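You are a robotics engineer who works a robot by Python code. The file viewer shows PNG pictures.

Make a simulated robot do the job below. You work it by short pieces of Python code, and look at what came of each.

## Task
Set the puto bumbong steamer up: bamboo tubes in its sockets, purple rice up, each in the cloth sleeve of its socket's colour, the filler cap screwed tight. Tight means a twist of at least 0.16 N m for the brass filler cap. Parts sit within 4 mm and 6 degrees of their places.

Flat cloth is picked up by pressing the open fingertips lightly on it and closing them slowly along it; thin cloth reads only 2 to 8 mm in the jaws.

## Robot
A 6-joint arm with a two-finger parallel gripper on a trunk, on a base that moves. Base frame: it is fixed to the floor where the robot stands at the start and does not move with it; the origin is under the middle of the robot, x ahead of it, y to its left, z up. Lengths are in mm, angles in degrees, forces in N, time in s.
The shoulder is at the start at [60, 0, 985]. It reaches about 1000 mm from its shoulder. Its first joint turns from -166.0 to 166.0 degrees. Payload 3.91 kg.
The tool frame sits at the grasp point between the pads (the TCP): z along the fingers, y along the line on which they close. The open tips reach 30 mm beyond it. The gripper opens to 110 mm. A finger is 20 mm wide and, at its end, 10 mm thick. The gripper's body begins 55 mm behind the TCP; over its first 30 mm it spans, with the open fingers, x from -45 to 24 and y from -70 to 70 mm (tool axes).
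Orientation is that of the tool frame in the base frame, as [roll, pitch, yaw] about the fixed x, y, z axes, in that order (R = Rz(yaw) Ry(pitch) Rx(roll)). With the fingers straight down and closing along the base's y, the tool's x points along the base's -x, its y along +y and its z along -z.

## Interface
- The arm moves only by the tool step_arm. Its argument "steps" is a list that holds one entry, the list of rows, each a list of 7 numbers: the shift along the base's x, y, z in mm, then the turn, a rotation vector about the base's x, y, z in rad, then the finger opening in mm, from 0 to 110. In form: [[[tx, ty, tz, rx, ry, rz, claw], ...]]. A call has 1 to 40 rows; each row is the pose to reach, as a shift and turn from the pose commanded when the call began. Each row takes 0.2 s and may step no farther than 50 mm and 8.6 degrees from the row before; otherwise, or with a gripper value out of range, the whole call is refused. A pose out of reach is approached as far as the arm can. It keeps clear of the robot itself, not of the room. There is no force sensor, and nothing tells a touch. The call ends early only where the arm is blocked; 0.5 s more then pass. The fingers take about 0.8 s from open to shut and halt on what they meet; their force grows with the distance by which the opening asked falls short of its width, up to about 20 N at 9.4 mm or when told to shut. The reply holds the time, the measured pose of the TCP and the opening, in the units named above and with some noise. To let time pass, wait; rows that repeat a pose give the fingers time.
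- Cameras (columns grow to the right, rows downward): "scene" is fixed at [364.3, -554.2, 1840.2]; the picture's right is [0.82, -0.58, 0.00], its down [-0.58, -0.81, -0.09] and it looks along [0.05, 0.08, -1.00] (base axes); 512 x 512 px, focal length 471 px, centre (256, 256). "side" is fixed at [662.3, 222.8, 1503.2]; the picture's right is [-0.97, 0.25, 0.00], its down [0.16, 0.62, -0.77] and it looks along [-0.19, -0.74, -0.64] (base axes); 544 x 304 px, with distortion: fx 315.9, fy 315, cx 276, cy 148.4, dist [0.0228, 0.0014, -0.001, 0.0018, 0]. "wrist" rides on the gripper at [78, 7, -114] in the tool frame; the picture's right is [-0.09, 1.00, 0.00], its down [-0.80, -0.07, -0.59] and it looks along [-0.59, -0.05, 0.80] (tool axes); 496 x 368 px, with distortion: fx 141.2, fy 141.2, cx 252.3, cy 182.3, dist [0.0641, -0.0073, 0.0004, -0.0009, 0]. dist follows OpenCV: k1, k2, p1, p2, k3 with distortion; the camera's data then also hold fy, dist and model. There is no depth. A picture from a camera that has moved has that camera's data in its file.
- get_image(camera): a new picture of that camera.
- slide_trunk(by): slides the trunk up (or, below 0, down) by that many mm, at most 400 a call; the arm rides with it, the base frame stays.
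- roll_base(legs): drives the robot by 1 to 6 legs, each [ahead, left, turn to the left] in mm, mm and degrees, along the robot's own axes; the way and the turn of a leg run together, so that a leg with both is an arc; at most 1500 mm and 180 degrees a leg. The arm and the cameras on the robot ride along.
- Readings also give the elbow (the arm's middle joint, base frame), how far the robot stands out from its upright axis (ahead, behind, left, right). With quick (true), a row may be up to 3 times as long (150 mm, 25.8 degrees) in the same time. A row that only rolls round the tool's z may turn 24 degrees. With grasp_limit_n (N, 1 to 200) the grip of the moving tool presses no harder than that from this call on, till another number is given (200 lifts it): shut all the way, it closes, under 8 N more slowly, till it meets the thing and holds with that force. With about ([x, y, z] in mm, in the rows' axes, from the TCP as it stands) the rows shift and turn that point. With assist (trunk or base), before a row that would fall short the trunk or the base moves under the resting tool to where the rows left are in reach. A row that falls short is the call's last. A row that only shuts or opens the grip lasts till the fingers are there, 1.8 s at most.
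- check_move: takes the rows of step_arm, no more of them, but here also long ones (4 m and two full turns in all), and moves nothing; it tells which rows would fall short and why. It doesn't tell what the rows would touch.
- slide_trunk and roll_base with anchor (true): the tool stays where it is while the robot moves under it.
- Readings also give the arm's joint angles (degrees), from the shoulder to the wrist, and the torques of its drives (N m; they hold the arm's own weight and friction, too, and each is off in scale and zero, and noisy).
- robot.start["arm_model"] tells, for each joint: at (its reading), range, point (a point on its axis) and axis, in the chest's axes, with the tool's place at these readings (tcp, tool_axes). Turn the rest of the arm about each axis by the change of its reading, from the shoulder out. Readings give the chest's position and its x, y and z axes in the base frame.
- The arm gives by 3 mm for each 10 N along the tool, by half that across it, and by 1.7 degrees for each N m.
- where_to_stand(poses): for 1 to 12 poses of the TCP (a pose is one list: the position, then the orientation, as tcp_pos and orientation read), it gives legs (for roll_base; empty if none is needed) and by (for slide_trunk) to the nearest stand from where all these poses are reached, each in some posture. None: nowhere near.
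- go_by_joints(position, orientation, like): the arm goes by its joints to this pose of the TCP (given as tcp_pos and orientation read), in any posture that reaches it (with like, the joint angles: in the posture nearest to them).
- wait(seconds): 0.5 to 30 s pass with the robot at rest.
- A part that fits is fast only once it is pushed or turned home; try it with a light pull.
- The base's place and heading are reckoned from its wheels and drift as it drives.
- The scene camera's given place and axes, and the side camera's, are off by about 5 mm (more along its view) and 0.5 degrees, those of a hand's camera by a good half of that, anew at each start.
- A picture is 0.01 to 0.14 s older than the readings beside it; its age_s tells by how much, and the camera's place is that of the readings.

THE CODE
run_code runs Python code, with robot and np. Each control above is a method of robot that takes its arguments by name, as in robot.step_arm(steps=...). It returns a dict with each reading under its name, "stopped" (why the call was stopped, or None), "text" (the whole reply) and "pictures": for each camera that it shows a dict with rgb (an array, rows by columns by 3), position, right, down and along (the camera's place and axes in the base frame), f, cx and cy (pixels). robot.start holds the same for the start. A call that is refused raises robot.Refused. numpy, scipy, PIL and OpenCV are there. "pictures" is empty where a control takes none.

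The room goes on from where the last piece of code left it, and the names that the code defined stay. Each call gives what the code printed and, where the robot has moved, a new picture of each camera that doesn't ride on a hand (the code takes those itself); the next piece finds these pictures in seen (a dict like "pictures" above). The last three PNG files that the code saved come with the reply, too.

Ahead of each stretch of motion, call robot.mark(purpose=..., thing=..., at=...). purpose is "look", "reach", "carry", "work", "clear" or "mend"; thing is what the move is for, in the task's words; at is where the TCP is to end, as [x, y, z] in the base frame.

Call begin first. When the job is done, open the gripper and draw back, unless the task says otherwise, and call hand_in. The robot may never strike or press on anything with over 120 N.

Request:
begin()

```text
The code runs in /workdir/runs/start0.
t: 0.0
tcp_pos: [385.2, -153.0, 1115.4]
orientation: [-180.0, -0.1, 179.9]
grip_width: 110.0
joint angles: [14.6, 6.9, 0.0, 90.6, 0.0, 82.4, -14.6]
joint torques: [-0.1, -12.9, 0.25, -6.67, -0.7, 0.05, -0.03]
elbow: [62.3, -1.2, 1415.8]
trunk travel left (down, up): [-400.0, 140.0]
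robot x, y, heading: [2.2, 0.8, -0.1]
stands out: [442.0, 280.0, 280.0, 280.0]
chest position: [0.4, -1.5, 984.3]
chest axes: [[1.0, 0.0, -0.0002], [0.0, 1.0, 0.0003], [0.0002, -0.0003, 1.0]]
at 0 s; pictures: scene, side
```

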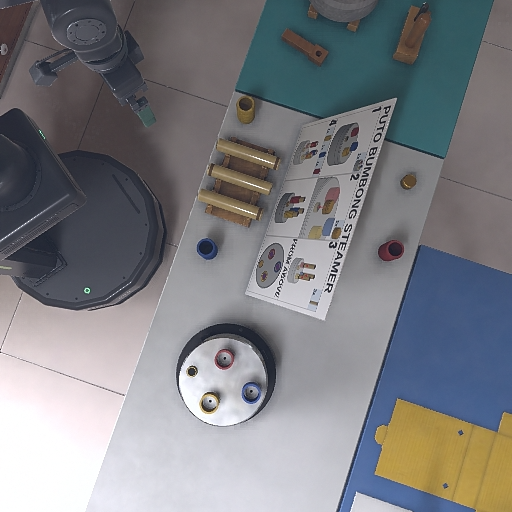

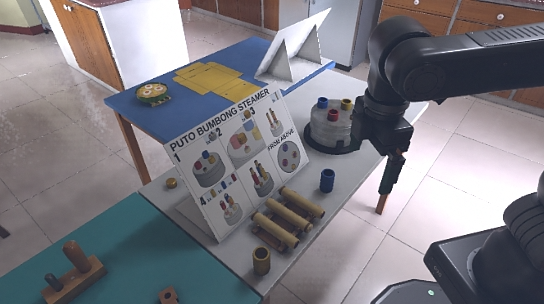

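```python
from PIL import Image
import cv2, json
print(robot.start.keys())
print(robot.start['text'])
print(robot.start['arm_model'])
for k,v in robot.start['pictures'].items():
    print(k,{a:b for a,b in v.items() if a!='rgb'})
def save(img,name,scale=1,box=None):
    im=Image.fromarray(img)
    if box: im=im.crop(box)
    im=im.resize((int(im.width*scale),int(im.height*scale)),Image.LANCZOS)
    im.save(name)
w=robot.get_image(camera='wrist')
print(w['text'])
W=w['pictures']['wrist']
print({a:b for a,b in W.items() if a!='rgb'})
S=robot.start['pictures']['scene'];D=robot.start['pictures']['side']
save(S['rgb'],'a.png',4,(170,80,430,340))
save(D['rgb'],'b.png',4.5,(150,70,380,290))
save(W['rgb'],'c.png',2)
```

```text
dict_keys(['stopped', 'text', 't', 'tcp_pos', 'orientation', 'grip_width', 'joint angles', 'joint torques', 'elbow', 'trunk travel left (down, up)', 'robot x, y, heading', 'stands out', 'chest position', 'chest axes', 'pictures', 'arm_model'])
t: 0.0
tcp_pos: [385.2, -153.0, 1115.4]
orientation: [-180.0, -0.1, 179.9]
grip_width: 110.0
joint angles: [14.6, 6.9, 0.0, 90.6, 0.0, 82.4, -14.6]
joint torques: [-0.1, -12.9, 0.25, -6.67, -0.7, 0.05, -0.03]
elbow: [62.3, -1.2, 1415.8]
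trunk travel left (down, up): [-400.0, 140.0]
robot x, y, heading: [2.2, 0.8, -0.1]
stands out: [442.0, 280.0, 280.0, 280.0]
chest position: [0.4, -1.5, 984.3]
chest axes: [[1.0, 0.0, -0.0002], [0.0, 1.0, 0.0003], [0.0002, -0.0003, 1.0]]
{'at': [14.58, 6.91, 0.0, 90.64, 0.0, 82.44, -14.58], 'range': [[-164.0, 164.0], [-84.0, 118.0], [0.0, 0.0], [2.0, 152.0], [-164.0, 164.0], [-115.0, 115.0], [-172.0, 172.0]], 'point': [[59.8, 0.2, -179.9], [59.8, 0.3, 0.1], [74.7, -3.6, 128.2], [61.7, -0.1, 433.0], [165.8, -27.2, 368.4], [384.3, -151.3, 336.3], [384.3, -151.3, 266.3]], 'axis': [[0.0002, -0.0003, -1.0], [0.2518, 0.9678, -0.0002], [0.0, 0.0, 0.0], [0.2518, 0.9678, -0.0002], [0.9594, -0.2496, -0.1311], [0.2517, 0.9678, -0.0003], [0.0003, -0.0004, -1.0]], 'slides': [False, False, False, False, False, False, False], 'tcp': [384.4, -151.4, 131.3], 'tool_axes': [[-1.0, 0.0, -0.0003], [0.0, 1.0, -0.0004], [0.0003, -0.0004, -1.0]]}
scene {'position': array([ 364.3, -554.2, 1840.2]), 'right': array([ 0.8162, -0.5778,  0.    ]), 'down': array([-0.5752, -0.8126, -0.0934]), 'along': array([ 0.054 ,  0.0762, -0.9956]), 'f': 471.3, 'cx': 256.0, 'cy': 256.0, 'age_s': 0.029}
wrist {'position': array([ 306.7, -145.7, 1228.8]), 'right': array([8.670e-02, 9.962e-01, 1.000e-04]), 'down': array([ 0.8021, -0.0698,  0.5931]), 'along': array([ 0.5908, -0.0513, -0.8051]), 'f': 141.2, 'cx': 252.3, 'cy': 182.3, 'fy': 141.2, 'dist': array([ 0.0641, -0.0073,  0.0004, -0.0009,  0.    ]), 'model': 'radial', 'age_s': 0.043}
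side {'position': array([ 662.3,  222.8, 1503.2]), 'right': array([-0.9672,  0.254 ,  0.    ]), 'down': array([ 0.1634,  0.6222, -0.7656]), 'along': array([-0.1945, -0.7405, -0.6433]), 'f': 315.9, 'cx': 276.0, 'cy': 148.4, 'fy': 315.0, 'dist': array([ 0.0228,  0.0014, -0.001 ,  0.0018,  0.    ]), 'model': 'radial', 'age_s': 0.037}
taken
{'position': array([ 306.7, -145.7, 1228.8]), 'right': array([8.670e-02, 9.962e-01, 1.000e-04]), 'down': array([ 0.8021, -0.0698,  0.5931]), 'along': array([ 0.5908, -0.0513, -0.8051]), 'f': 141.2, 'cx': 252.3, 'cy': 182.3, 'fy': 141.2, 'dist': array([ 0.0641, -0.0073,  0.0004, -0.0009,  0.    ]), 'model': 'radial', 'age_s': 0.043}
at 0 s; pictures: a.png, b.png, c.png
```

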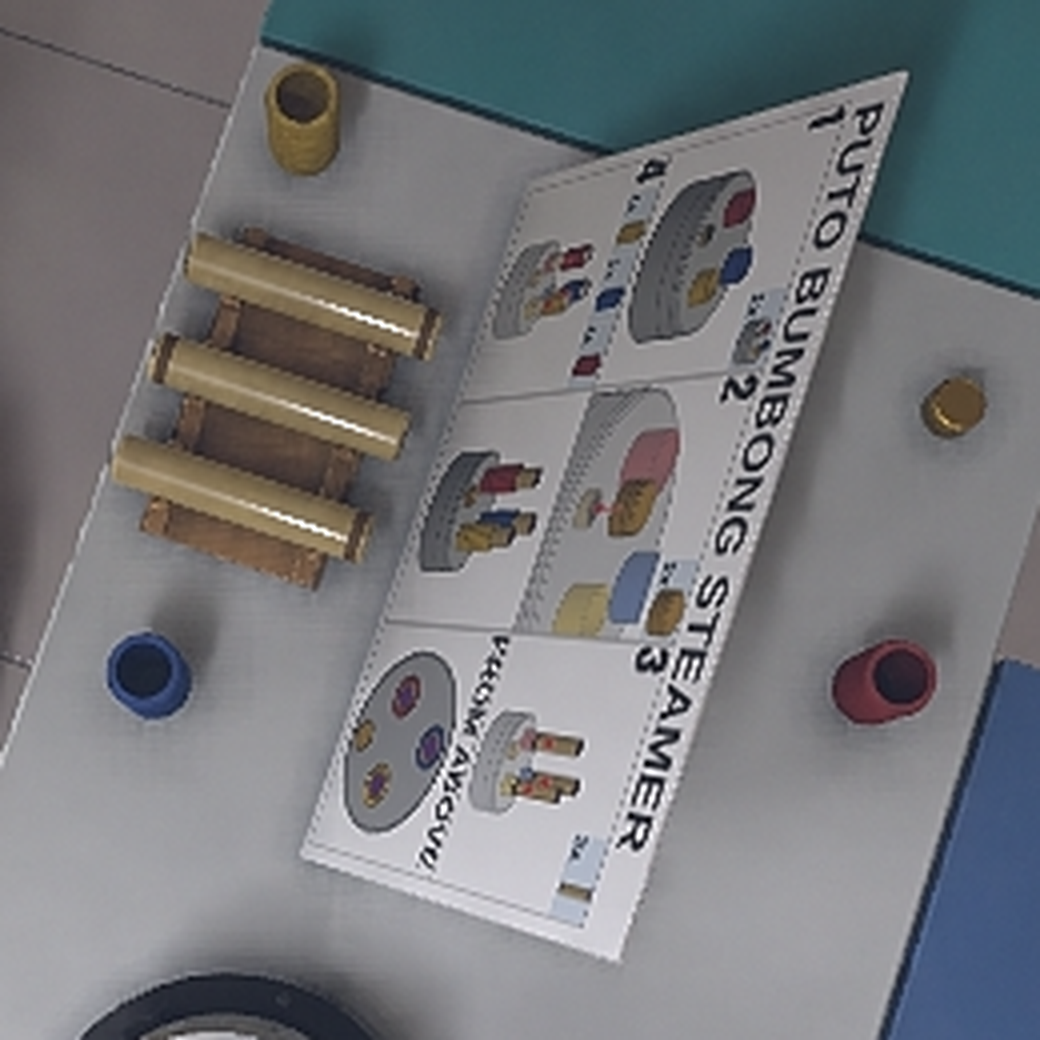

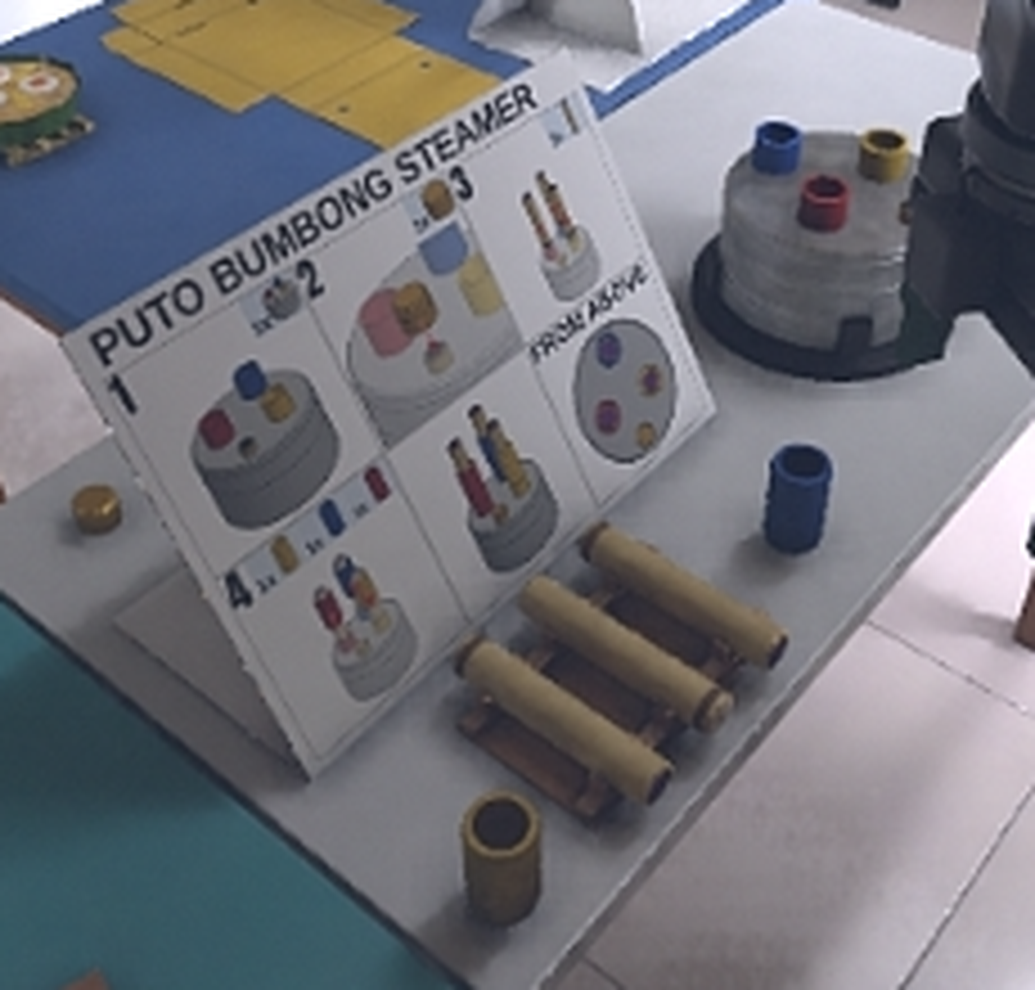

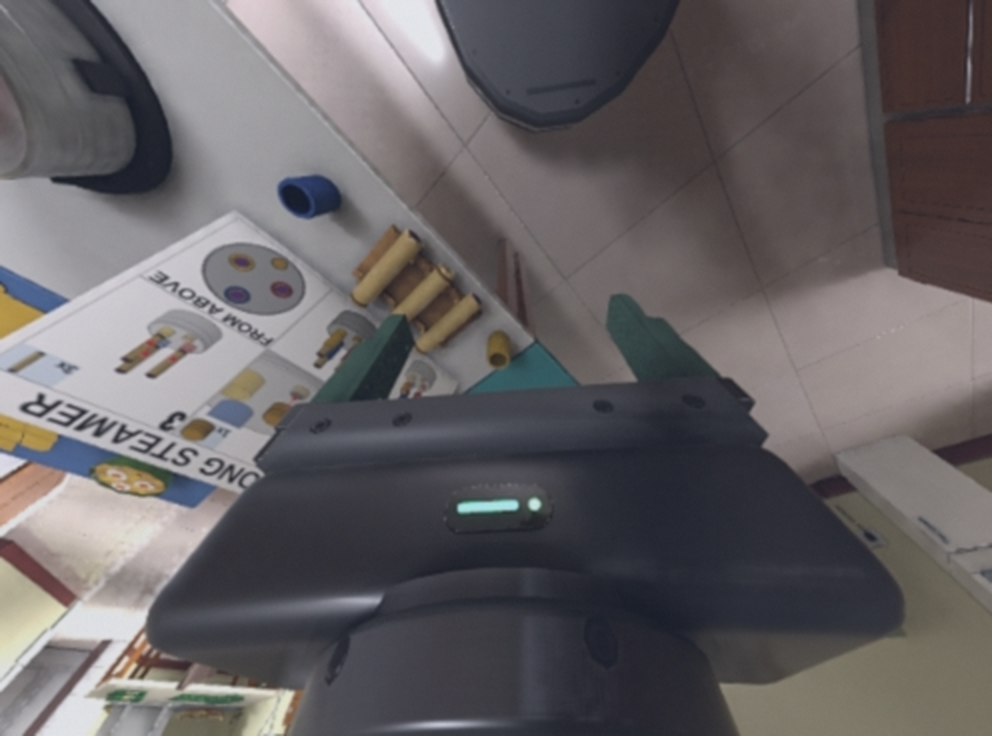

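```python
def avg(cam,n=8):
    ps=[robot.get_image(camera=cam)['pictures'][cam] for i in range(n)]
    p=dict(ps[-1]); p['rgb']=np.clip(np.mean([q['rgb'].astype(float) for q in ps],0)+.5,0,255).astype(np.uint8)
    for k in ['position','right','down','along']:
        p[k]=np.mean([q[k] for q in ps],0)
    return p
def K(c): return np.array([[c['f'],0,c['cx']],[0,c.get('fy',c['f']),c['cy']],[0,0,1.]])
def Rm(c):
    M=np.array([c['right'],c['down'],c['along']],float); u,s,vt=np.linalg.svd(M); return u@vt
def dist(c): return np.array(c.get('dist',np.zeros(5)),float)
def proj(c,P):
    P=np.atleast_2d(np.array(P,float)); Q=(P-c['position'])@Rm(c).T
    return cv2.projectPoints(Q,np.zeros(3),np.zeros(3),K(c),dist(c))[0].reshape(-1,2)
def ray(c,uv):
    x=cv2.undistortPointsIter(np.array(uv,float).reshape(-1,1,2),K(c),dist(c),None,None,(3,100,1e-9)).reshape(2)
    d=Rm(c).T@np.array([x[0],x[1],1]); return d/np.linalg.norm(d)
def onz(c,uv,z):
    d=ray(c,uv); return c['position']+d*(z-c['position'][2])/d[2]
def tri(*obs):
    A=np.zeros((3,3));b=np.zeros(3)
    for c,uv in obs:
        d=ray(c,uv);M=np.eye(3)-np.outer(d,d);A+=M;b+=M@c['position']
    P=np.linalg.solve(A,b)
    return P.round(1),[ (proj(c,P)[0]-uv).round(1) for c,uv in obs]
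from PIL import ImageDraw
def zoom(c,box,scale,name,grid=10,gain=1.0,pts=None,lines=None):
    im=Image.fromarray(np.clip(c['rgb'].astype(float)*gain,0,255).astype(np.uint8)).crop(box)
    im=im.resize((int(im.width*scale),int(im.height*scale)),Image.BICUBIC)
    d=ImageDraw.Draw(im)
    T=lambda p:((p[0]-box[0]+.5)*scale,(p[1]-box[1]+.5)*scale)
    if grid:
        for x in range((box[0]//grid+1)*grid,box[2],grid):
            X=T((x,0))[0]; d.line([(X,0),(X,8)],fill=(255,255,0)); d.text((X+2,8),str(x),fill=(255,255,0))
            for y in range((box[1]//grid+1)*grid,box[3],grid):
                Y=T((0,y))[1]; d.point([(X,Y),(X+1,Y),(X,Y+1),(X-1,Y),(X,Y-1)],fill=(0,255,0))
        for y in range((box[1]//grid+1)*grid,box[3],grid):
            Y=T((0,y))[1]; d.line([(0,Y),(8,Y)],fill=(255,255,0)); d.text((10,Y-5),str(y),fill=(255,255,0))
    if pts is not None:
        for p in pts:
            X,Y=T(p); d.ellipse([X-1.5,Y-1.5,X+1.5,Y+1.5],fill=(255,0,255))
    if lines is not None:
        for L in lines: d.line([T(p) for p in L],fill=(0,255,255),width=1)
    im.save(name)
S0=avg('scene',12);D0=avg('side',12);W0=avg('wrist',12)
zoom(S0,(165,315,290,440),8,'a.png')
zoom(D0,(290,85,370,200),8,'b.png',gain=1.4)
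zoom(W0,(0,0,260,260),4,'c.png',grid=20,gain=1.2)
print(robot.get_image(camera='scene')['text'])
```

```text
taken
at 0 s; pictures: a.png, b.png, c.png
```

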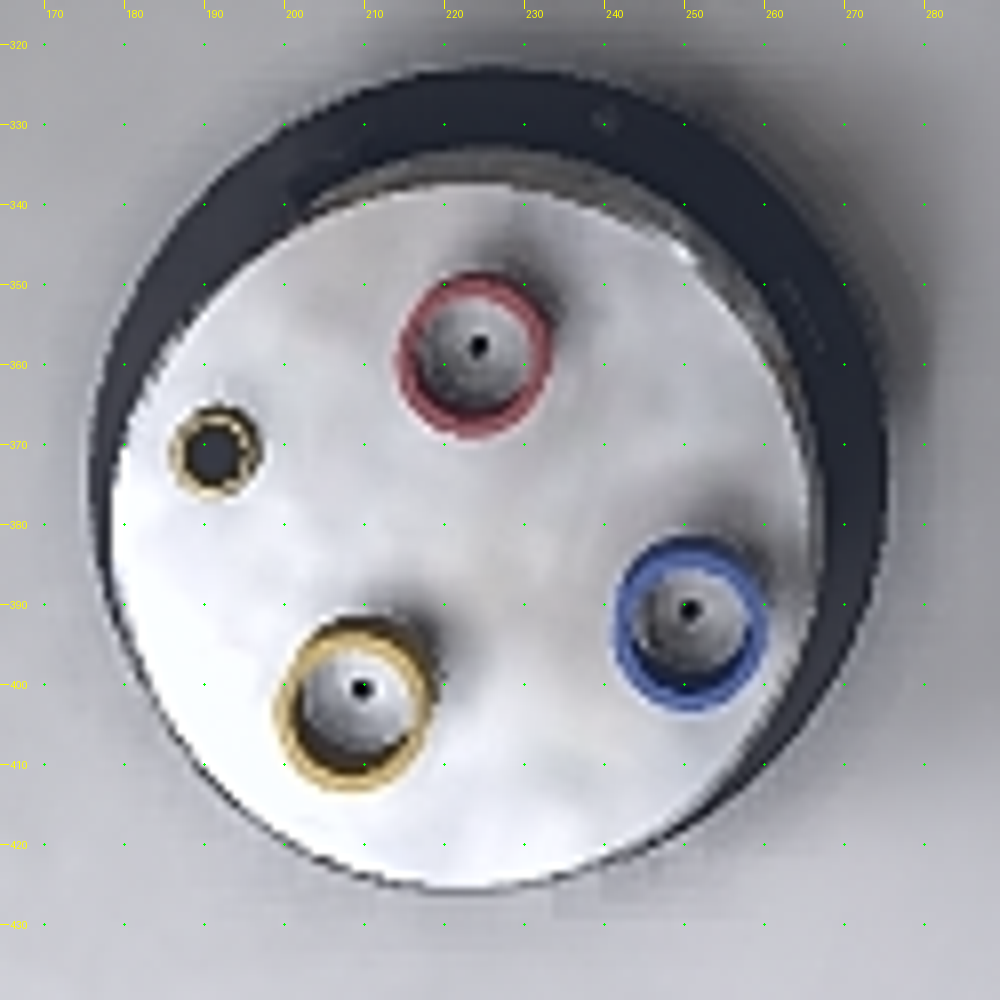

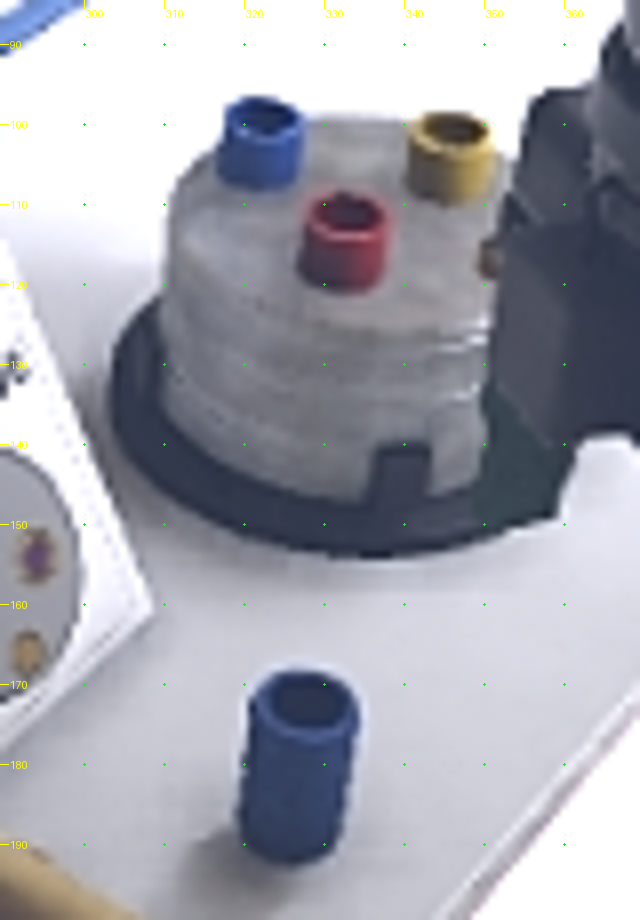

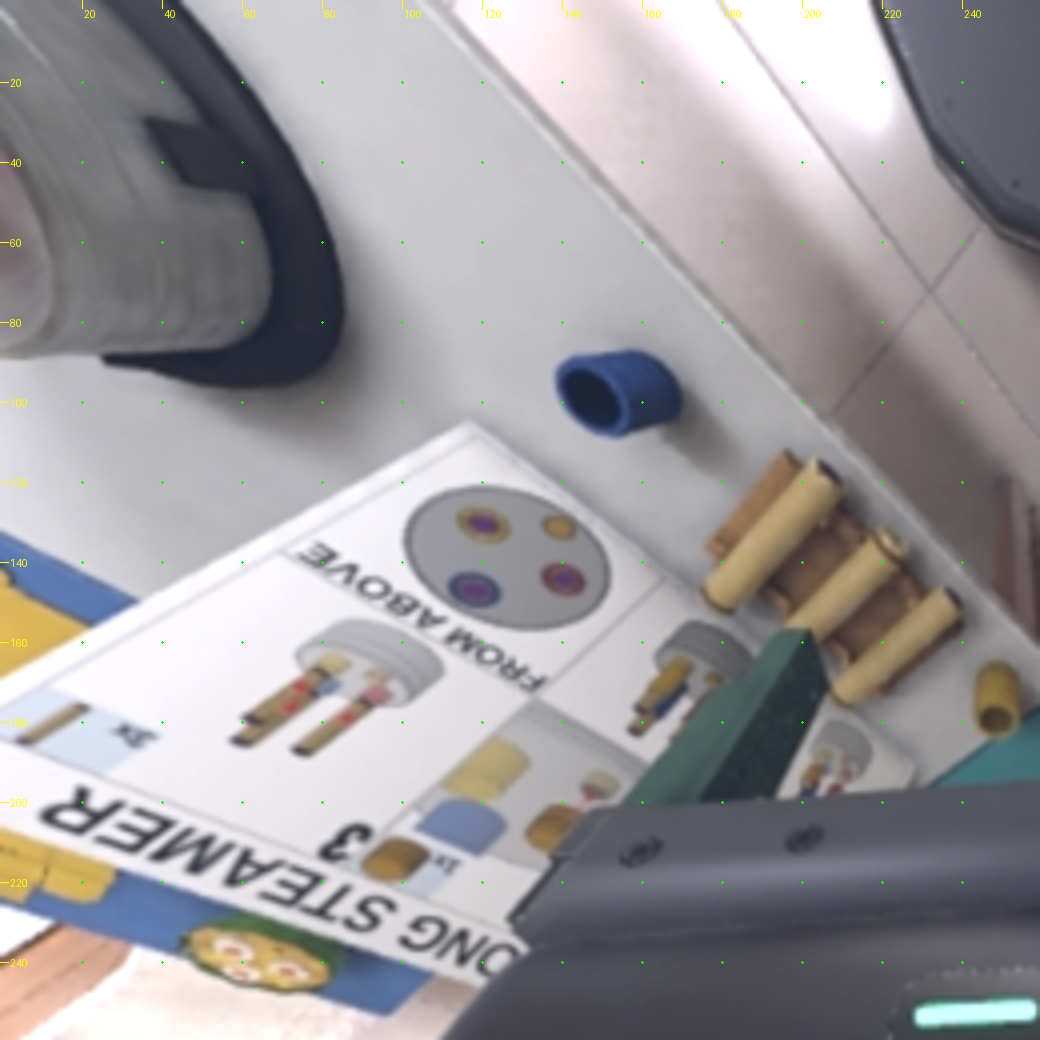

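```python
zoom(S0,(185,85,295,270),6,'a.png',gain=1.2)
zoom(D0,(235,160,345,285),8,'b.png',gain=1.7)
zoom(S0,(365,160,430,275),8,'c.png',gain=1.3)
```

```text
at 0 s; pictures: a.png, b.png, c.png
```

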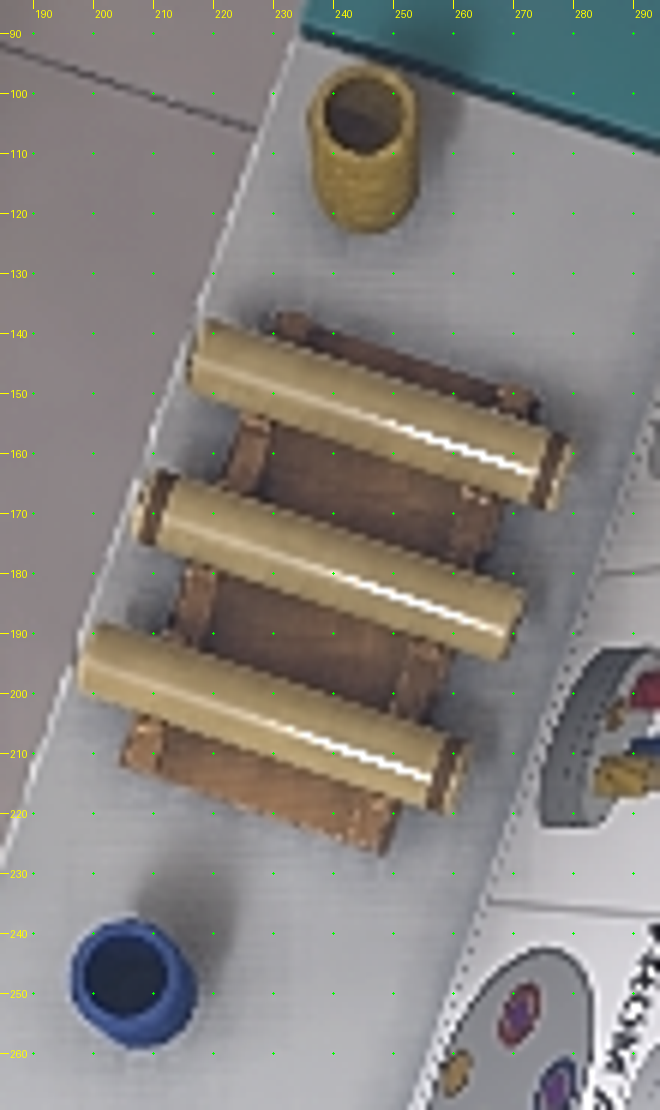

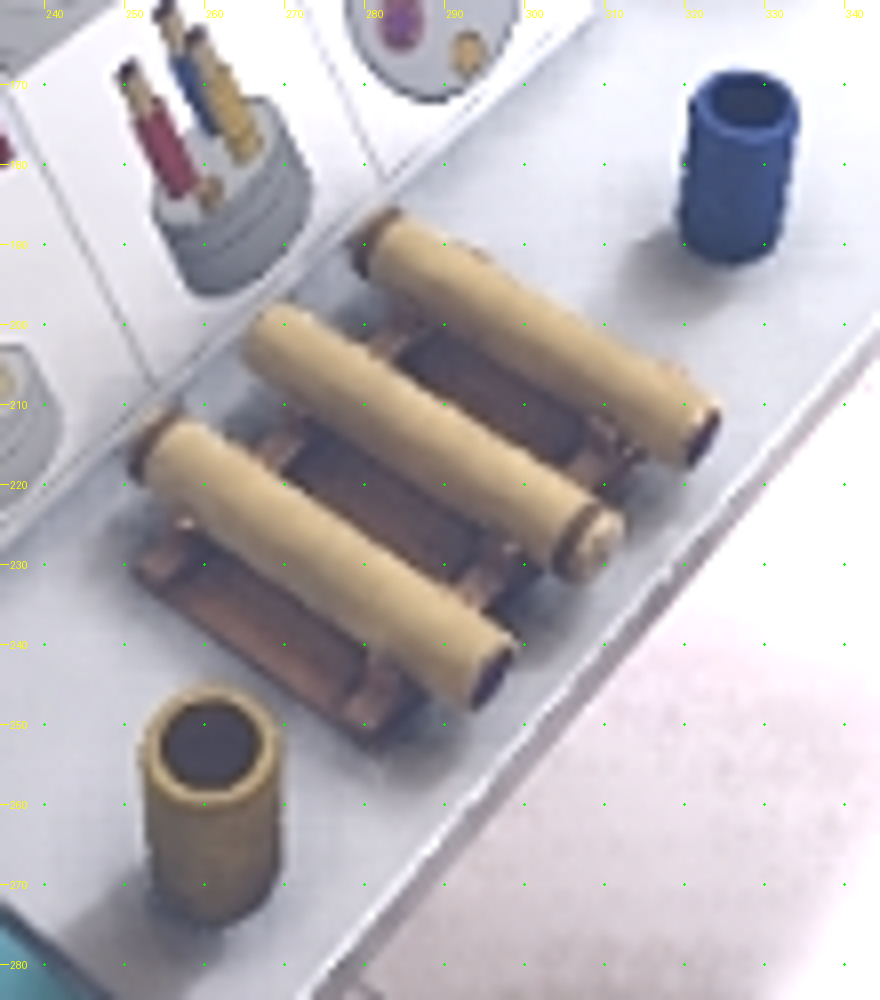

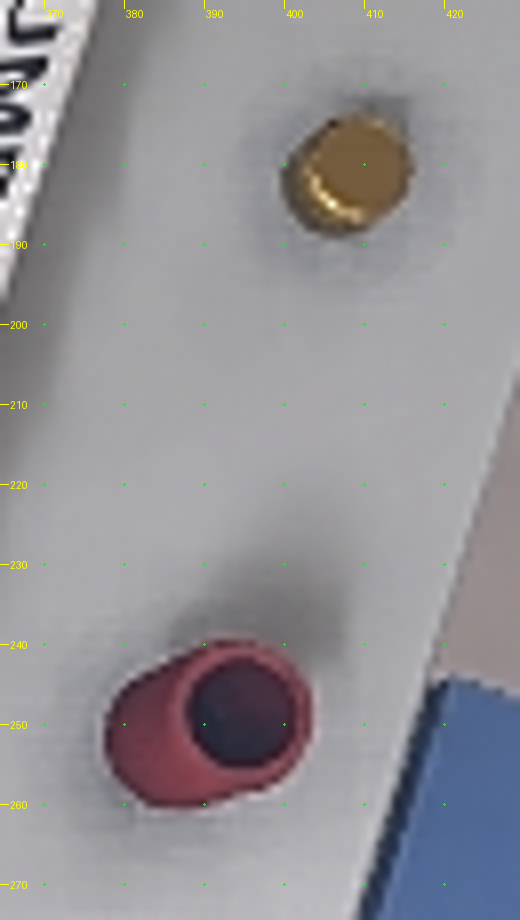

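```python
zoom(D0,(150,80,315,250),6,'a.png',gain=1.6)
zoom(W0,(125,75,265,195),8,'b.png',gain=1.2)
# rectify the card from the scene picture
src=np.float32([[396.5,97.5],[325.5,320.5],[245,293.5],[300,125.5]])
dst=np.float32([[0,0],[1300,0],[1300,900],[0,900]])
Image.fromarray(cv2.warpPerspective(S0['rgb'],cv2.getPerspectiveTransform(src,dst),(1300,900),flags=cv2.INTER_CUBIC)).save('c.png')
```

```text
at 0 s; pictures: a.png, b.png, c.png
```

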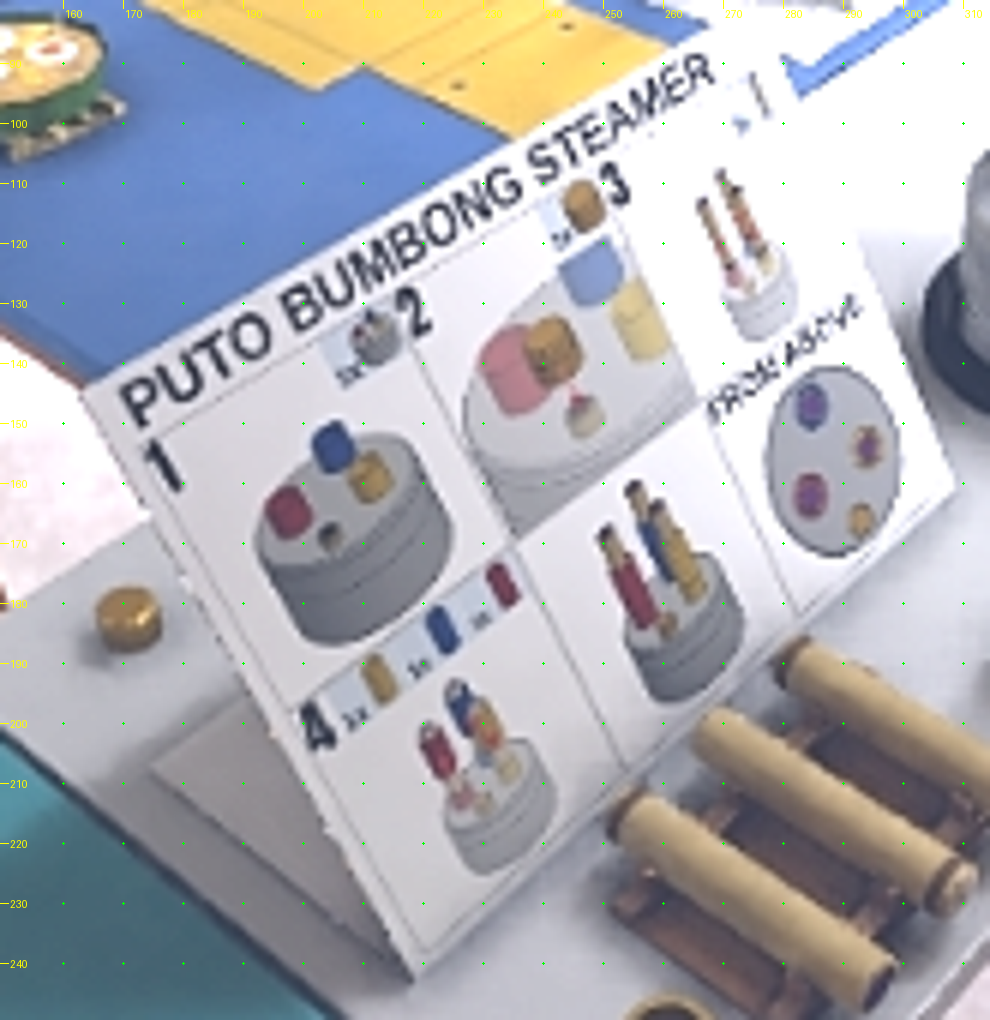

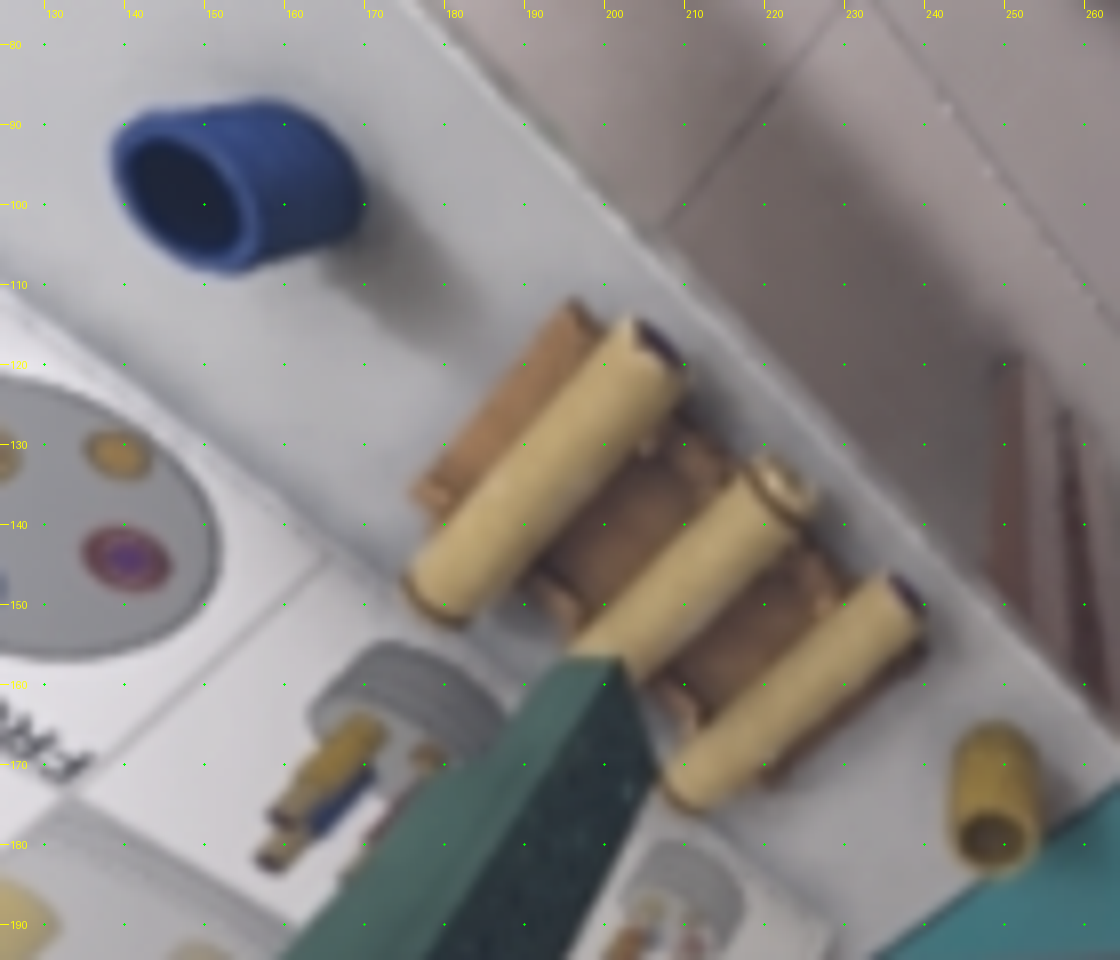

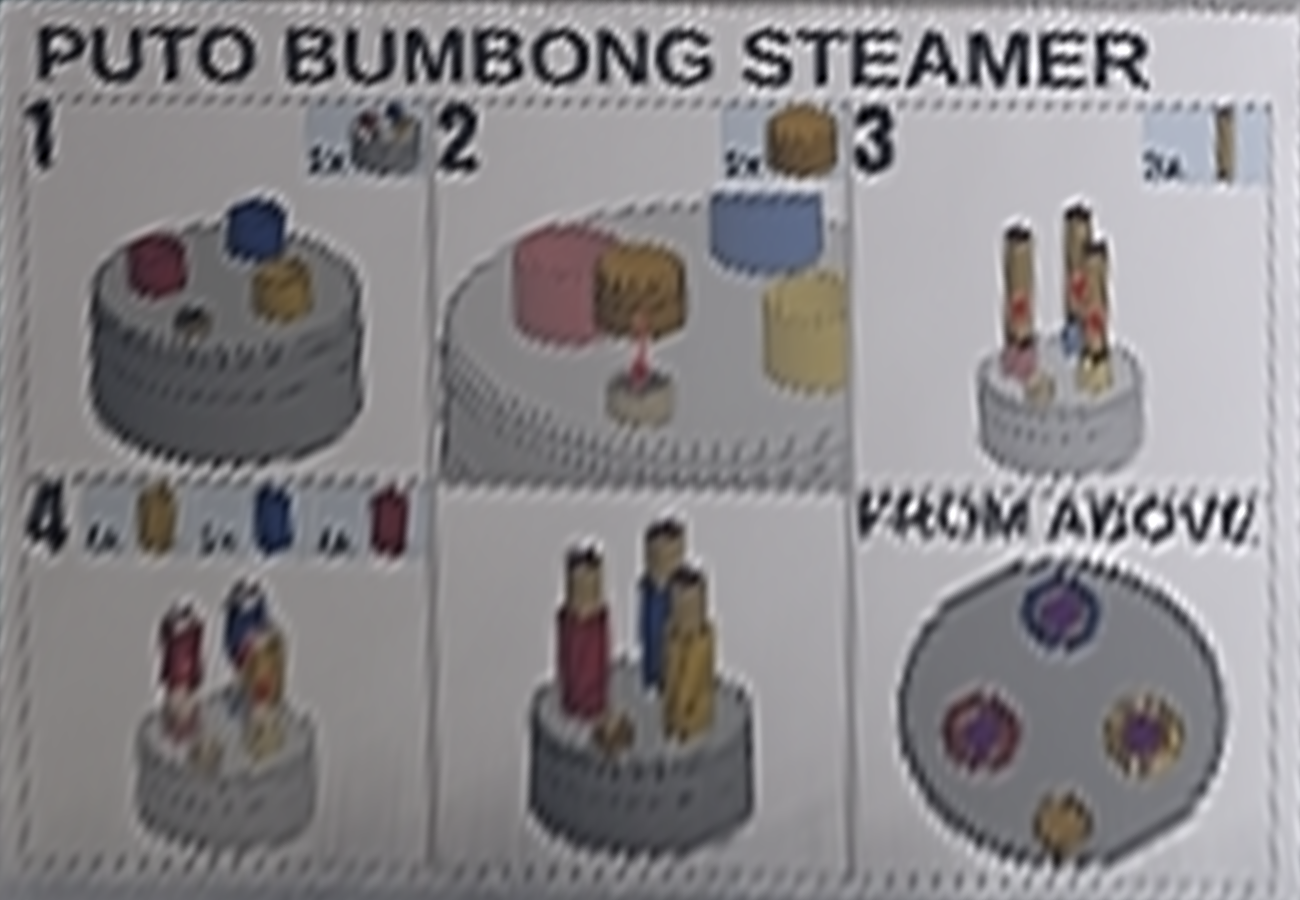

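```python
obs={'sockR':[(S0,(223.5,359.3)),(D0,(333.0,111.0))],
'sockB':[(S0,(250.5,393.7)),(D0,(322.5,99.0))],
'sockY':[(S0,(208.3,403.8)),(D0,(346.0,100.7))],
'slB':[(S0,(205.3,246.8)),(D0,(327.5,172.2)),(W0,(147.5,99.2))],
'slY':[(S0,(245,103.3)),(D0,(260.8,252.3)),(W0,(248.7,179.5))],
'cap':[(S0,(409.3,180)),(D0,(170.8,180))],
'cardBR':[(S0,(245.3,293.5)),(D0,(308.5,160.5)),(W0,(116.5,104.5))],
'cardTL':[(S0,(396.5,97.5)),(D0,(163,145))],
'cardTR':[(S0,(325.5,320.5)),(D0,(276,81))],
'cardBL':[(S0,(300,125.5)),(D0,(218.5,242.5))],
't1rice':[(S0,(217.5,144)),(D0,(296,244)),(W0,(237.3,149))],
't2node':[(S0,(208,168.5)),(D0,(309.5,227.5)),(W0,(222.3,135))],
't3rice':[(S0,(199.5,194.5)),(D0,(322.3,214)),(W0,(206.5,117.5))],
't1node':[(S0,(277.5,163.5)),(D0,(253.5,215.5)),(W0,(210.5,173))],
't2rice':[(S0,(270,189)),(D0,(268,201.5))],
't3node':[(S0,(261,214.5)),(D0,(281,189.5)),(W0,(179,150))],
}
for k,o in obs.items():
    print(k,*tri(*o), '|',tri(*o[:2])[0])
```

```text
sockR [ 244.1 -610.5  904.4] [array([-1.1,  0.2]), array([-0.6, -0. ])] | [ 244.1 -610.5  904.4]
sockB [ 249.3 -694.9  903.5] [array([-1. ,  0.2]), array([-0.5, -0. ])] | [ 249.3 -694.9  903.5]
sockY [ 171.5 -663.4  902.5] [array([-0.9,  0.2]), array([-0.5,  0. ])] | [ 171.5 -663.4  902.5]
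slB [ 338.  -397.8  832.7] [array([-1.3,  0.9]), array([0.3, 0.7]), array([-0.2,  2. ])] | [ 340.4 -397.9  836.3]
slY [ 592.  -185.3  829.7] [array([-1.3,  1.2]), array([0.2, 1.5]), array([-0.6,  1.3])] | [ 593.4 -186.3  835.2]
cap [ 805.4 -533.4  789.5] [array([-0.3,  0.1]), array([-0.2, -0. ])] | [ 805.4 -533.4  789.5]
cardBR [ 349.6 -527.5  768.9] [array([-1.4,  0.8]), array([-0. ,  0.7]), array([-0.4,  1.4])] | [ 351.7 -527.3  773. ]
cardTL [ 775.6 -404.8 1028.4] [array([-0.9,  0.5]), array([-0.7, -0.2])] | [ 775.6 -404.8 1028.4]
cardTR [ 437.5 -649.9 1025.1] [array([-2.4,  0.7]), array([-1.3, -0.2])] | [ 437.5 -649.9 1025.1]
cardBL [ 685.8 -281.8  770.2] [array([ 0.8, -0.4]), array([0.8, 0.1])] | [ 685.8 -281.8  770.2]
t1rice [ 494.5 -212.7  788.1] [array([-1.2,  1.1]), array([0.1, 0.8]), array([-0.3,  1.3])] | [ 496.4 -213.   792.4]
t2node [ 444.3 -249.5  793.1] [array([-0.8,  1.3]), array([0.4, 0.5]), array([0.2, 1.4])] | [ 446.6 -249.   796.8]
t3rice [ 393.8 -285.6  789.1] [array([-1.3,  1. ]), array([0.2, 0.7]), array([-0.2,  1.7])] | [ 396.3 -285.8  792.7]
t1node [ 581.4 -328.7  785.6] [array([-1. ,  0.9]), array([0.4, 1.6]), array([-0.8,  1.3])] | [ 582.7 -329.5  792.1]
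t2rice [ 533.1 -367.7  793.7] [array([-0.7,  0.2]), array([-0.6, -0.1])] | [ 533.1 -367.7  793.7]
t3node [ 482.  -403.4  788.9] [array([-1.1,  0.7]), array([0.1, 0.9]), array([-0.6,  1. ])] | [ 483.3 -403.6  793.3]
at 0 s; pictures: none, as the robot has not moved
```

```python
np.set_printoptions(precision=2,suppress=True,linewidth=160)
e1=onz(S0,(234,92),769);e2=onz(S0,(88,505),769)
U=(e1-e2);U[2]=0;U/=np.linalg.norm(U);N=np.array([U[1],-U[0],0]);Z=np.array([0,0,1.])
print(e1,e2,U,N,np.degrees(np.arctan2(N[1],N[0])))
un=lambda P:np.array([np.dot(P,U),np.dot(P,N),P[2]])
for k,o in obs.items(): print(k,un(tri(*o)[0]))
print('edge',un(e1),un(e2))
print('slR',onz(S0,(394.5,248.5),834),un(onz(S0,(394.5,248.5),834)))
print('neck',onz(S0,(191,371),890),un(onz(S0,(191,371),890)))
print('leg floor',un(onz(W0,(259,165),0)),un(onz(W0,(252,120),0)),un(onz(D0,(380,212),0)))
for z in (700,800): print(z,[onz(S0,p,z) for p in [(85,207),(45,130),(15,108),(10,260)]])
zoom(S0,(0,0,220,330),3.5,'a.png',grid=20,gain=1.8)
zoom(D0,(330,0,544,304),3.5,'b.png',grid=20,gain=2)
zoom(W0,(200,0,400,200),4,'c.png',grid=20,gain=1.8)
```

```text
[ 604.6  -124.93  769.  ] [-190.14 -705.05  769.  ] [0.81 0.59 0.  ] [ 0.59 -0.81  0.  ] -53.87240773105661
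sockR [-162.78  637.02  904.4 ]
sockB [-208.34  708.26  903.5 ]
sockY [-252.61  636.95  902.5 ]
slB [ 38.47 520.59 832.7 ]
slY [368.91 498.7  829.7 ]
cap [336.04 905.68 789.5 ]
cardBR [-28.63 632.18 768.9 ]
cardTL [ 387.79  784.24 1028.4 ]
cardTR [ -29.8   782.87 1025.1 ]
cardBL [387.78 631.95 770.2 ]
t1rice [274.01 463.35 788.1 ]
t2node [211.76 463.48 793.1 ]
t3rice [149.69 462.86 789.1 ]
t1node [275.8  608.28 785.6 ]
t2rice [213.8 611.3 793.7]
t3node [151.48 610.01 788.9 ]
edge [414.68 457.37 769.  ] [-569.27  457.37  769.  ]
slR [ 670.97 -635.82  834.  ] [167.08 909.15 834.  ]
neck [ 178.68 -593.74  890.  ] [-205.74  584.92  890.  ]
leg floor [727.24 703.49  -0.  ] [370.93 483.73   0.  ] [-653.66  488.96    0.  ]
700 [array([ 153.42, -125.91,  700.  ]), array([179.13,  94.37, 700.  ]), array([148.68, 185.45, 700.  ]), array([ -67.  , -129.79,  700.  ])]
800 [array([ 171.92, -163.48,  800.  ]), array([195.37,  37.49, 800.  ]), array([167.59, 120.58, 800.  ]), array([ -29.17, -167.01,  800.  ])]
at 0 s; pictures: a.png, b.png, c.png
```

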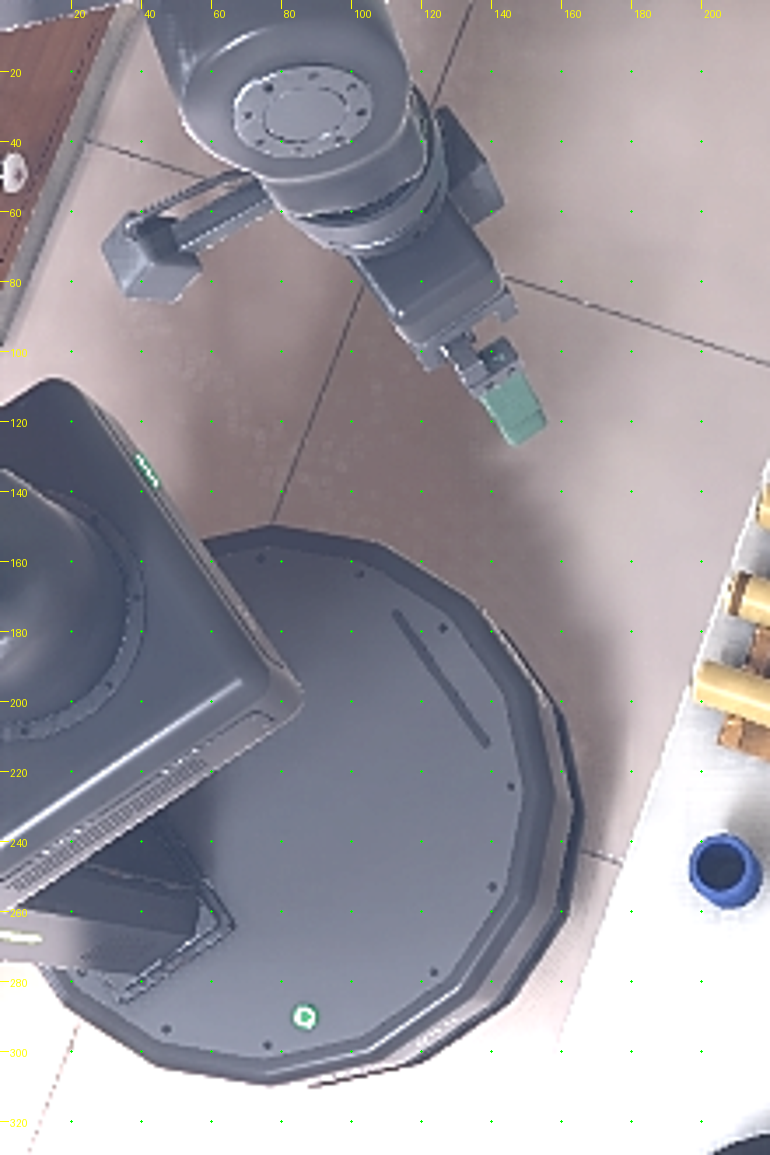

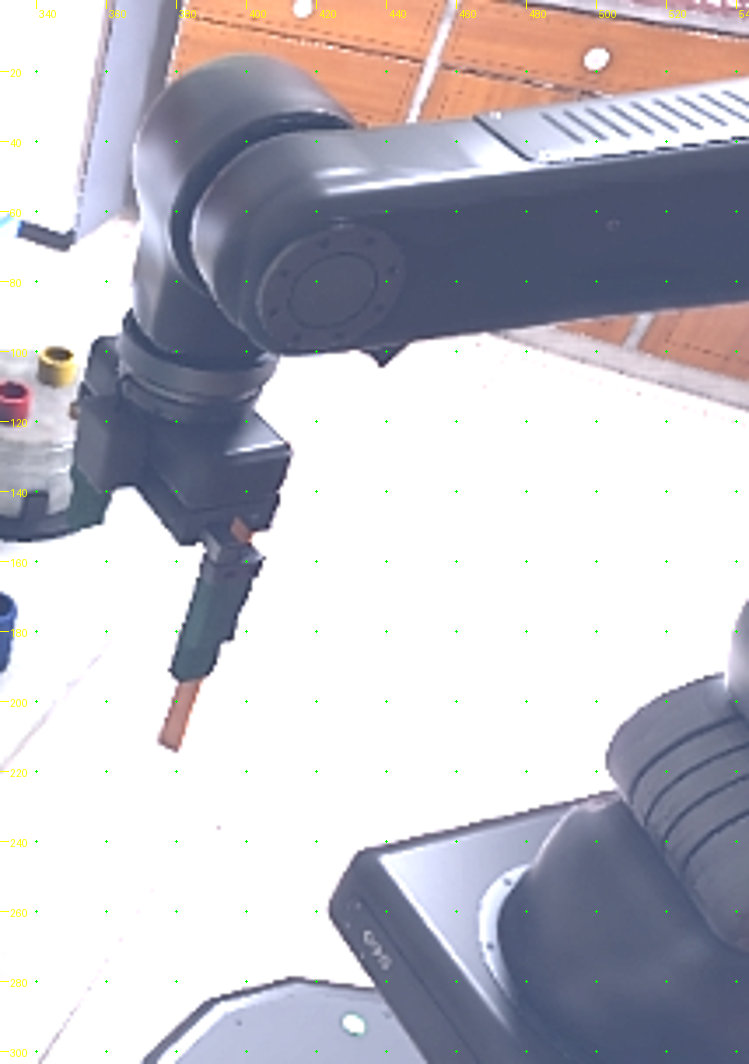

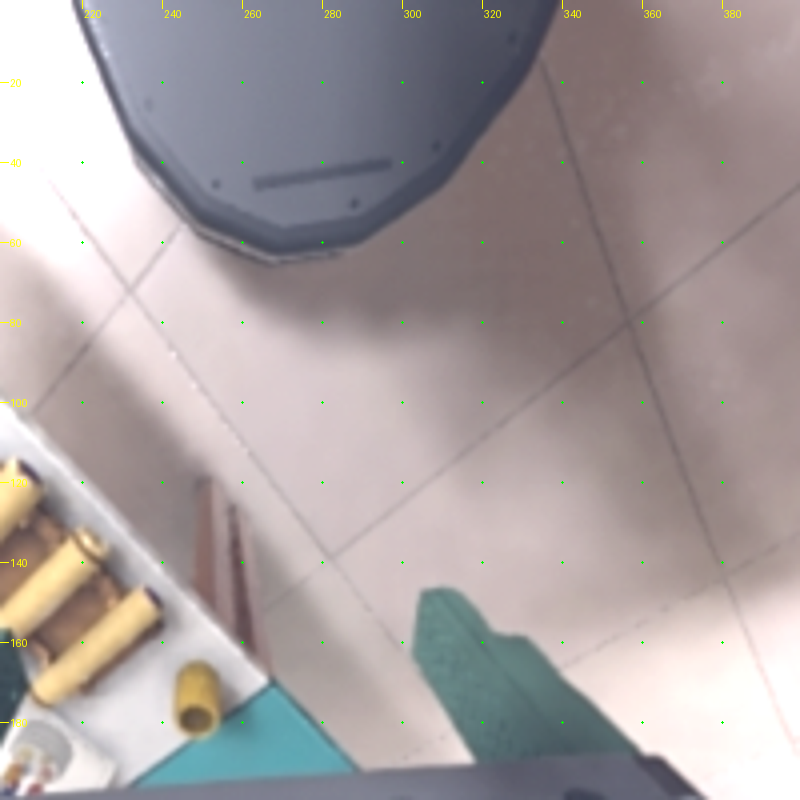

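```python
from scipy.spatial.transform import Rotation as Rot, Slerp
from scipy.optimize import least_squares
for i in range(4):
    r=robot.get_image(camera='wrist'); print({k:v for k,v in r.items() if k!='pictures'}, r['pictures']['wrist']['position'],r['pictures']['wrist']['along'])
AM=robot.start['arm_model']
def fk(q,chest=np.eye(4),pts=False):
    T=chest.copy(); P=[]
    for i in range(7):
        a=np.array(AM['axis'][i],float);p=np.array(AM['point'][i],float)
        P.append((T@np.r_[p,1])[:3])
        if i==2: continue
        R=Rot.from_rotvec(a/np.linalg.norm(a)*np.radians(q[i]-AM['at'][i])).as_matrix()
        M=np.eye(4);M[:3,:3]=R;M[:3,3]=p-R@p;T=T@M
    E=np.eye(4);E[:3,:3]=Rot.from_matrix(np.array(AM['tool_axes']).T).as_matrix();E[:3,3]=AM['tcp']
    T=T@E
    return (T,P) if pts else T
def ik(p,R,chest,q0):
    idx=[0,1,3,4,5,6];q0=np.array(q0,float)
    def f(x):
        q=q0.copy();q[idx]=x;T=fk(q,chest)
        return np.r_[T[:3,3]-p,200*Rot.from_matrix(T[:3,:3]@R.T).as_rotvec(),1e-3*(x-q0[idx])]
    s=least_squares(f,q0[idx]);q=q0.copy();q[idx]=s.x
    return q,np.linalg.norm(s.fun[:6])
def chestT(u,n,z,hd=0):
    T=np.eye(4);T[:3,:3]=Rot.from_euler('z',np.arctan2(N[1],N[0])+np.radians(hd)).as_matrix();T[:3,3]=u*U+n*N+z*Z;return T
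xyz=lambda u,n,z:u*U+n*N+z*Z
def Rzx(z,x):
    z=np.array(z,float);z/=np.linalg.norm(z);x=np.array(x,float);x=x-z*(x@z);x/=np.linalg.norm(x);return np.array([x,np.cross(z,x),z]).T
def az(a): return np.cos(np.radians(a))*N+np.sin(np.radians(a))*U   # azimuth from N toward U (counter-clockwise)
def cardgap(P):
    top=np.array([xyz(u,784,1028) for u in np.linspace(-30,388,200)])
    a,b=P[3],P[5];t=np.clip((top-a)@(b-a)/((b-a)@(b-a)),0,1)
    return np.linalg.norm(top-(a+t[:,None]*(b-a)),axis=1).min()
for st in [(170,235),(170,220),(140,240),(190,225)]:
    C=chestT(*st,1124)
    q,e=ik(xyz(336,906,803),Rzx(-Z,-U),C,[0,60,0,70,0,40,0]);T,P=fk(q,C,True)
    print(st,q,round(e,2),'forearm axis to card top',cardgap(P))
for st in [(20,130),(40,150),(60,150)]:
    C=chestT(*st,1124)
    q,e=ik(xyz(167,909,844),Rzx(-Z,-N),C,[0,60,0,70,0,40,0]);T,P=fk(q,C,True)
    print(st,q,round(e,2),'forearm axis to card top',cardgap(P))
```

```text
{'stopped': None, 'text': 'taken', 'taken': ''} [ 306.7 -145.7 1228.8] [ 0.59 -0.05 -0.81]
{'stopped': None, 'text': 'taken', 'taken': ''} [ 306.7 -145.7 1228.8] [ 0.59 -0.05 -0.81]
{'stopped': None, 'text': 'taken', 'taken': ''} [ 306.7 -145.7 1228.8] [ 0.59 -0.05 -0.81]
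{'stopped': None, 'text': 'taken', 'taken': ''} [ 306.7 -145.7 1228.8] [ 0.59 -0.05 -0.81]
(170, 235) [-21.07  74.19   0.    58.68   0.03  47.13 -68.95] 0.0 forearm axis to card top 80.26144400398671
(170, 220) [-20.59  75.5    0.    55.12   0.03  49.38 -69.43] 0.0 forearm axis to card top 76.66219104337797
(140, 240) [-23.75  74.52   0.    57.77   0.03  47.71 -66.26] 0.0 forearm axis to card top 79.6198339081266
(190, 225) [-19.05  74.61   0.    57.52   0.03  47.87 -70.96] 0.0 forearm axis to card top 78.98019098788033
(20, 130) [-16.62  81.88   0.    30.91   0.02  67.22  16.61] 0.0 forearm axis to card top 81.0839820996645
(40, 150) [-15.53  78.45   0.    39.02   0.02  62.54  15.52] 0.0 forearm axis to card top 88.51098269431043
(60, 150) [-13.96  78.01   0.    40.07   0.02  61.93  13.95] 0.0 forearm axis to card top 89.40152952477587
at 0 s; pictures: none, as the robot has not moved
```

```python
LOG=[]
def rd(r):
    global last
    last=r; LOG.append({k:v for k,v in r.items() if k not in('pictures',)})
    return r
def Rof(r): return Rot.from_euler('xyz',r['orientation'],degrees=True).as_matrix()
def chestof(r):
    T=np.eye(4);T[:3,:3]=Rot.from_matrix(np.array(r['chest axes']).T).as_matrix();T[:3,3]=r['chest position'];return T
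def leg(r,target_xy,heading):
    x,y,h=r['robot x, y, heading'];th=np.radians(heading-h);h=np.radians(h)
    d=np.array([[np.cos(h),np.sin(h)],[-np.sin(h),np.cos(h)]])@(np.array(target_xy[:2])-[x,y])
    V=np.eye(2) if abs(th)<1e-4 else np.array([[np.sin(th),-(1-np.cos(th))],[1-np.cos(th),np.sin(th)]])/th
    a=np.linalg.solve(V,d);return [float(a[0]),float(a[1]),float(np.degrees(th))]
HN=np.degrees(np.arctan2(N[1],N[0]))
robot.mark(purpose='reach',thing='filler cap',at=[805,-533,803])
r=rd(robot.slide_trunk(by=140));print(r['text'])
W1=avg('wrist',8)
L=leg(r,xyz(170,228,0),HN);print(L)
r=rd(robot.roll_base(legs=[L]));print(r['text'])
W2=avg('wrist',8);S2=avg('scene',8);D2=avg('side',8)
print(un(np.array(r['tcp_pos'])),un(np.array(r['chest position'])))
zoom(W2,(0,0,496,260),2.4,'a.png',grid=20,gain=1.1)
```

```text
t: 2.3
tcp_pos: [384.5, -152.9, 1255.5]
orientation: [-180.0, -0.1, 179.9]
grip_width: 110.0
joint angles: [14.7, 6.9, 0.0, 90.5, 0.0, 82.6, -14.7]
joint torques: [-0.21, -13.4, 0.12, -7.13, -0.69, 0.08, 0.05]
elbow: [64.7, -2.3, 1558.3]
trunk travel left (down, up): [-540.0, 0.0]
robot x, y, heading: [2.2, 0.8, -0.1]
stands out: [443.0, 280.0, 280.0, 280.0]
chest position: [0.5, -0.3, 1124.3]
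chest axes: [[1.0, 0.0, -0.0002], [0.0, 1.0, 0.0003], [0.0002, -0.0003, 1.0]]
[289.12937375341625, 48.56971575613765, -53.77240773105661]
t: 5.2
tcp_pos: [357.4, -490.0, 1256.0]
orientation: [-180.0, -0.1, 124.3]
grip_width: 110.0
joint angles: [14.6, 6.9, 0.0, 90.5, 0.0, 82.7, -14.6]
joint torques: [-0.38, -13.02, 0.02, -6.41, -0.74, -0.1, 0.01]
elbow: [300.1, -137.7, 1561.1]
trunk travel left (down, up): [-539.0, 1.0]
robot x, y, heading: [266.4, -89.2, -55.7]
stands out: [442.0, 280.0, 280.0, 280.0]
chest position: [264.4, -87.4, 1123.3]
chest axes: [[0.5634, -0.8262, 0.0], [0.8262, 0.5634, 0.0003], [-0.0003, -0.0002, 1.0]]
[  -0.22  606.49 1256.  ] [ 162.03  226.48 1123.3 ]
at 5 s; pictures: scene, side, a.png
```

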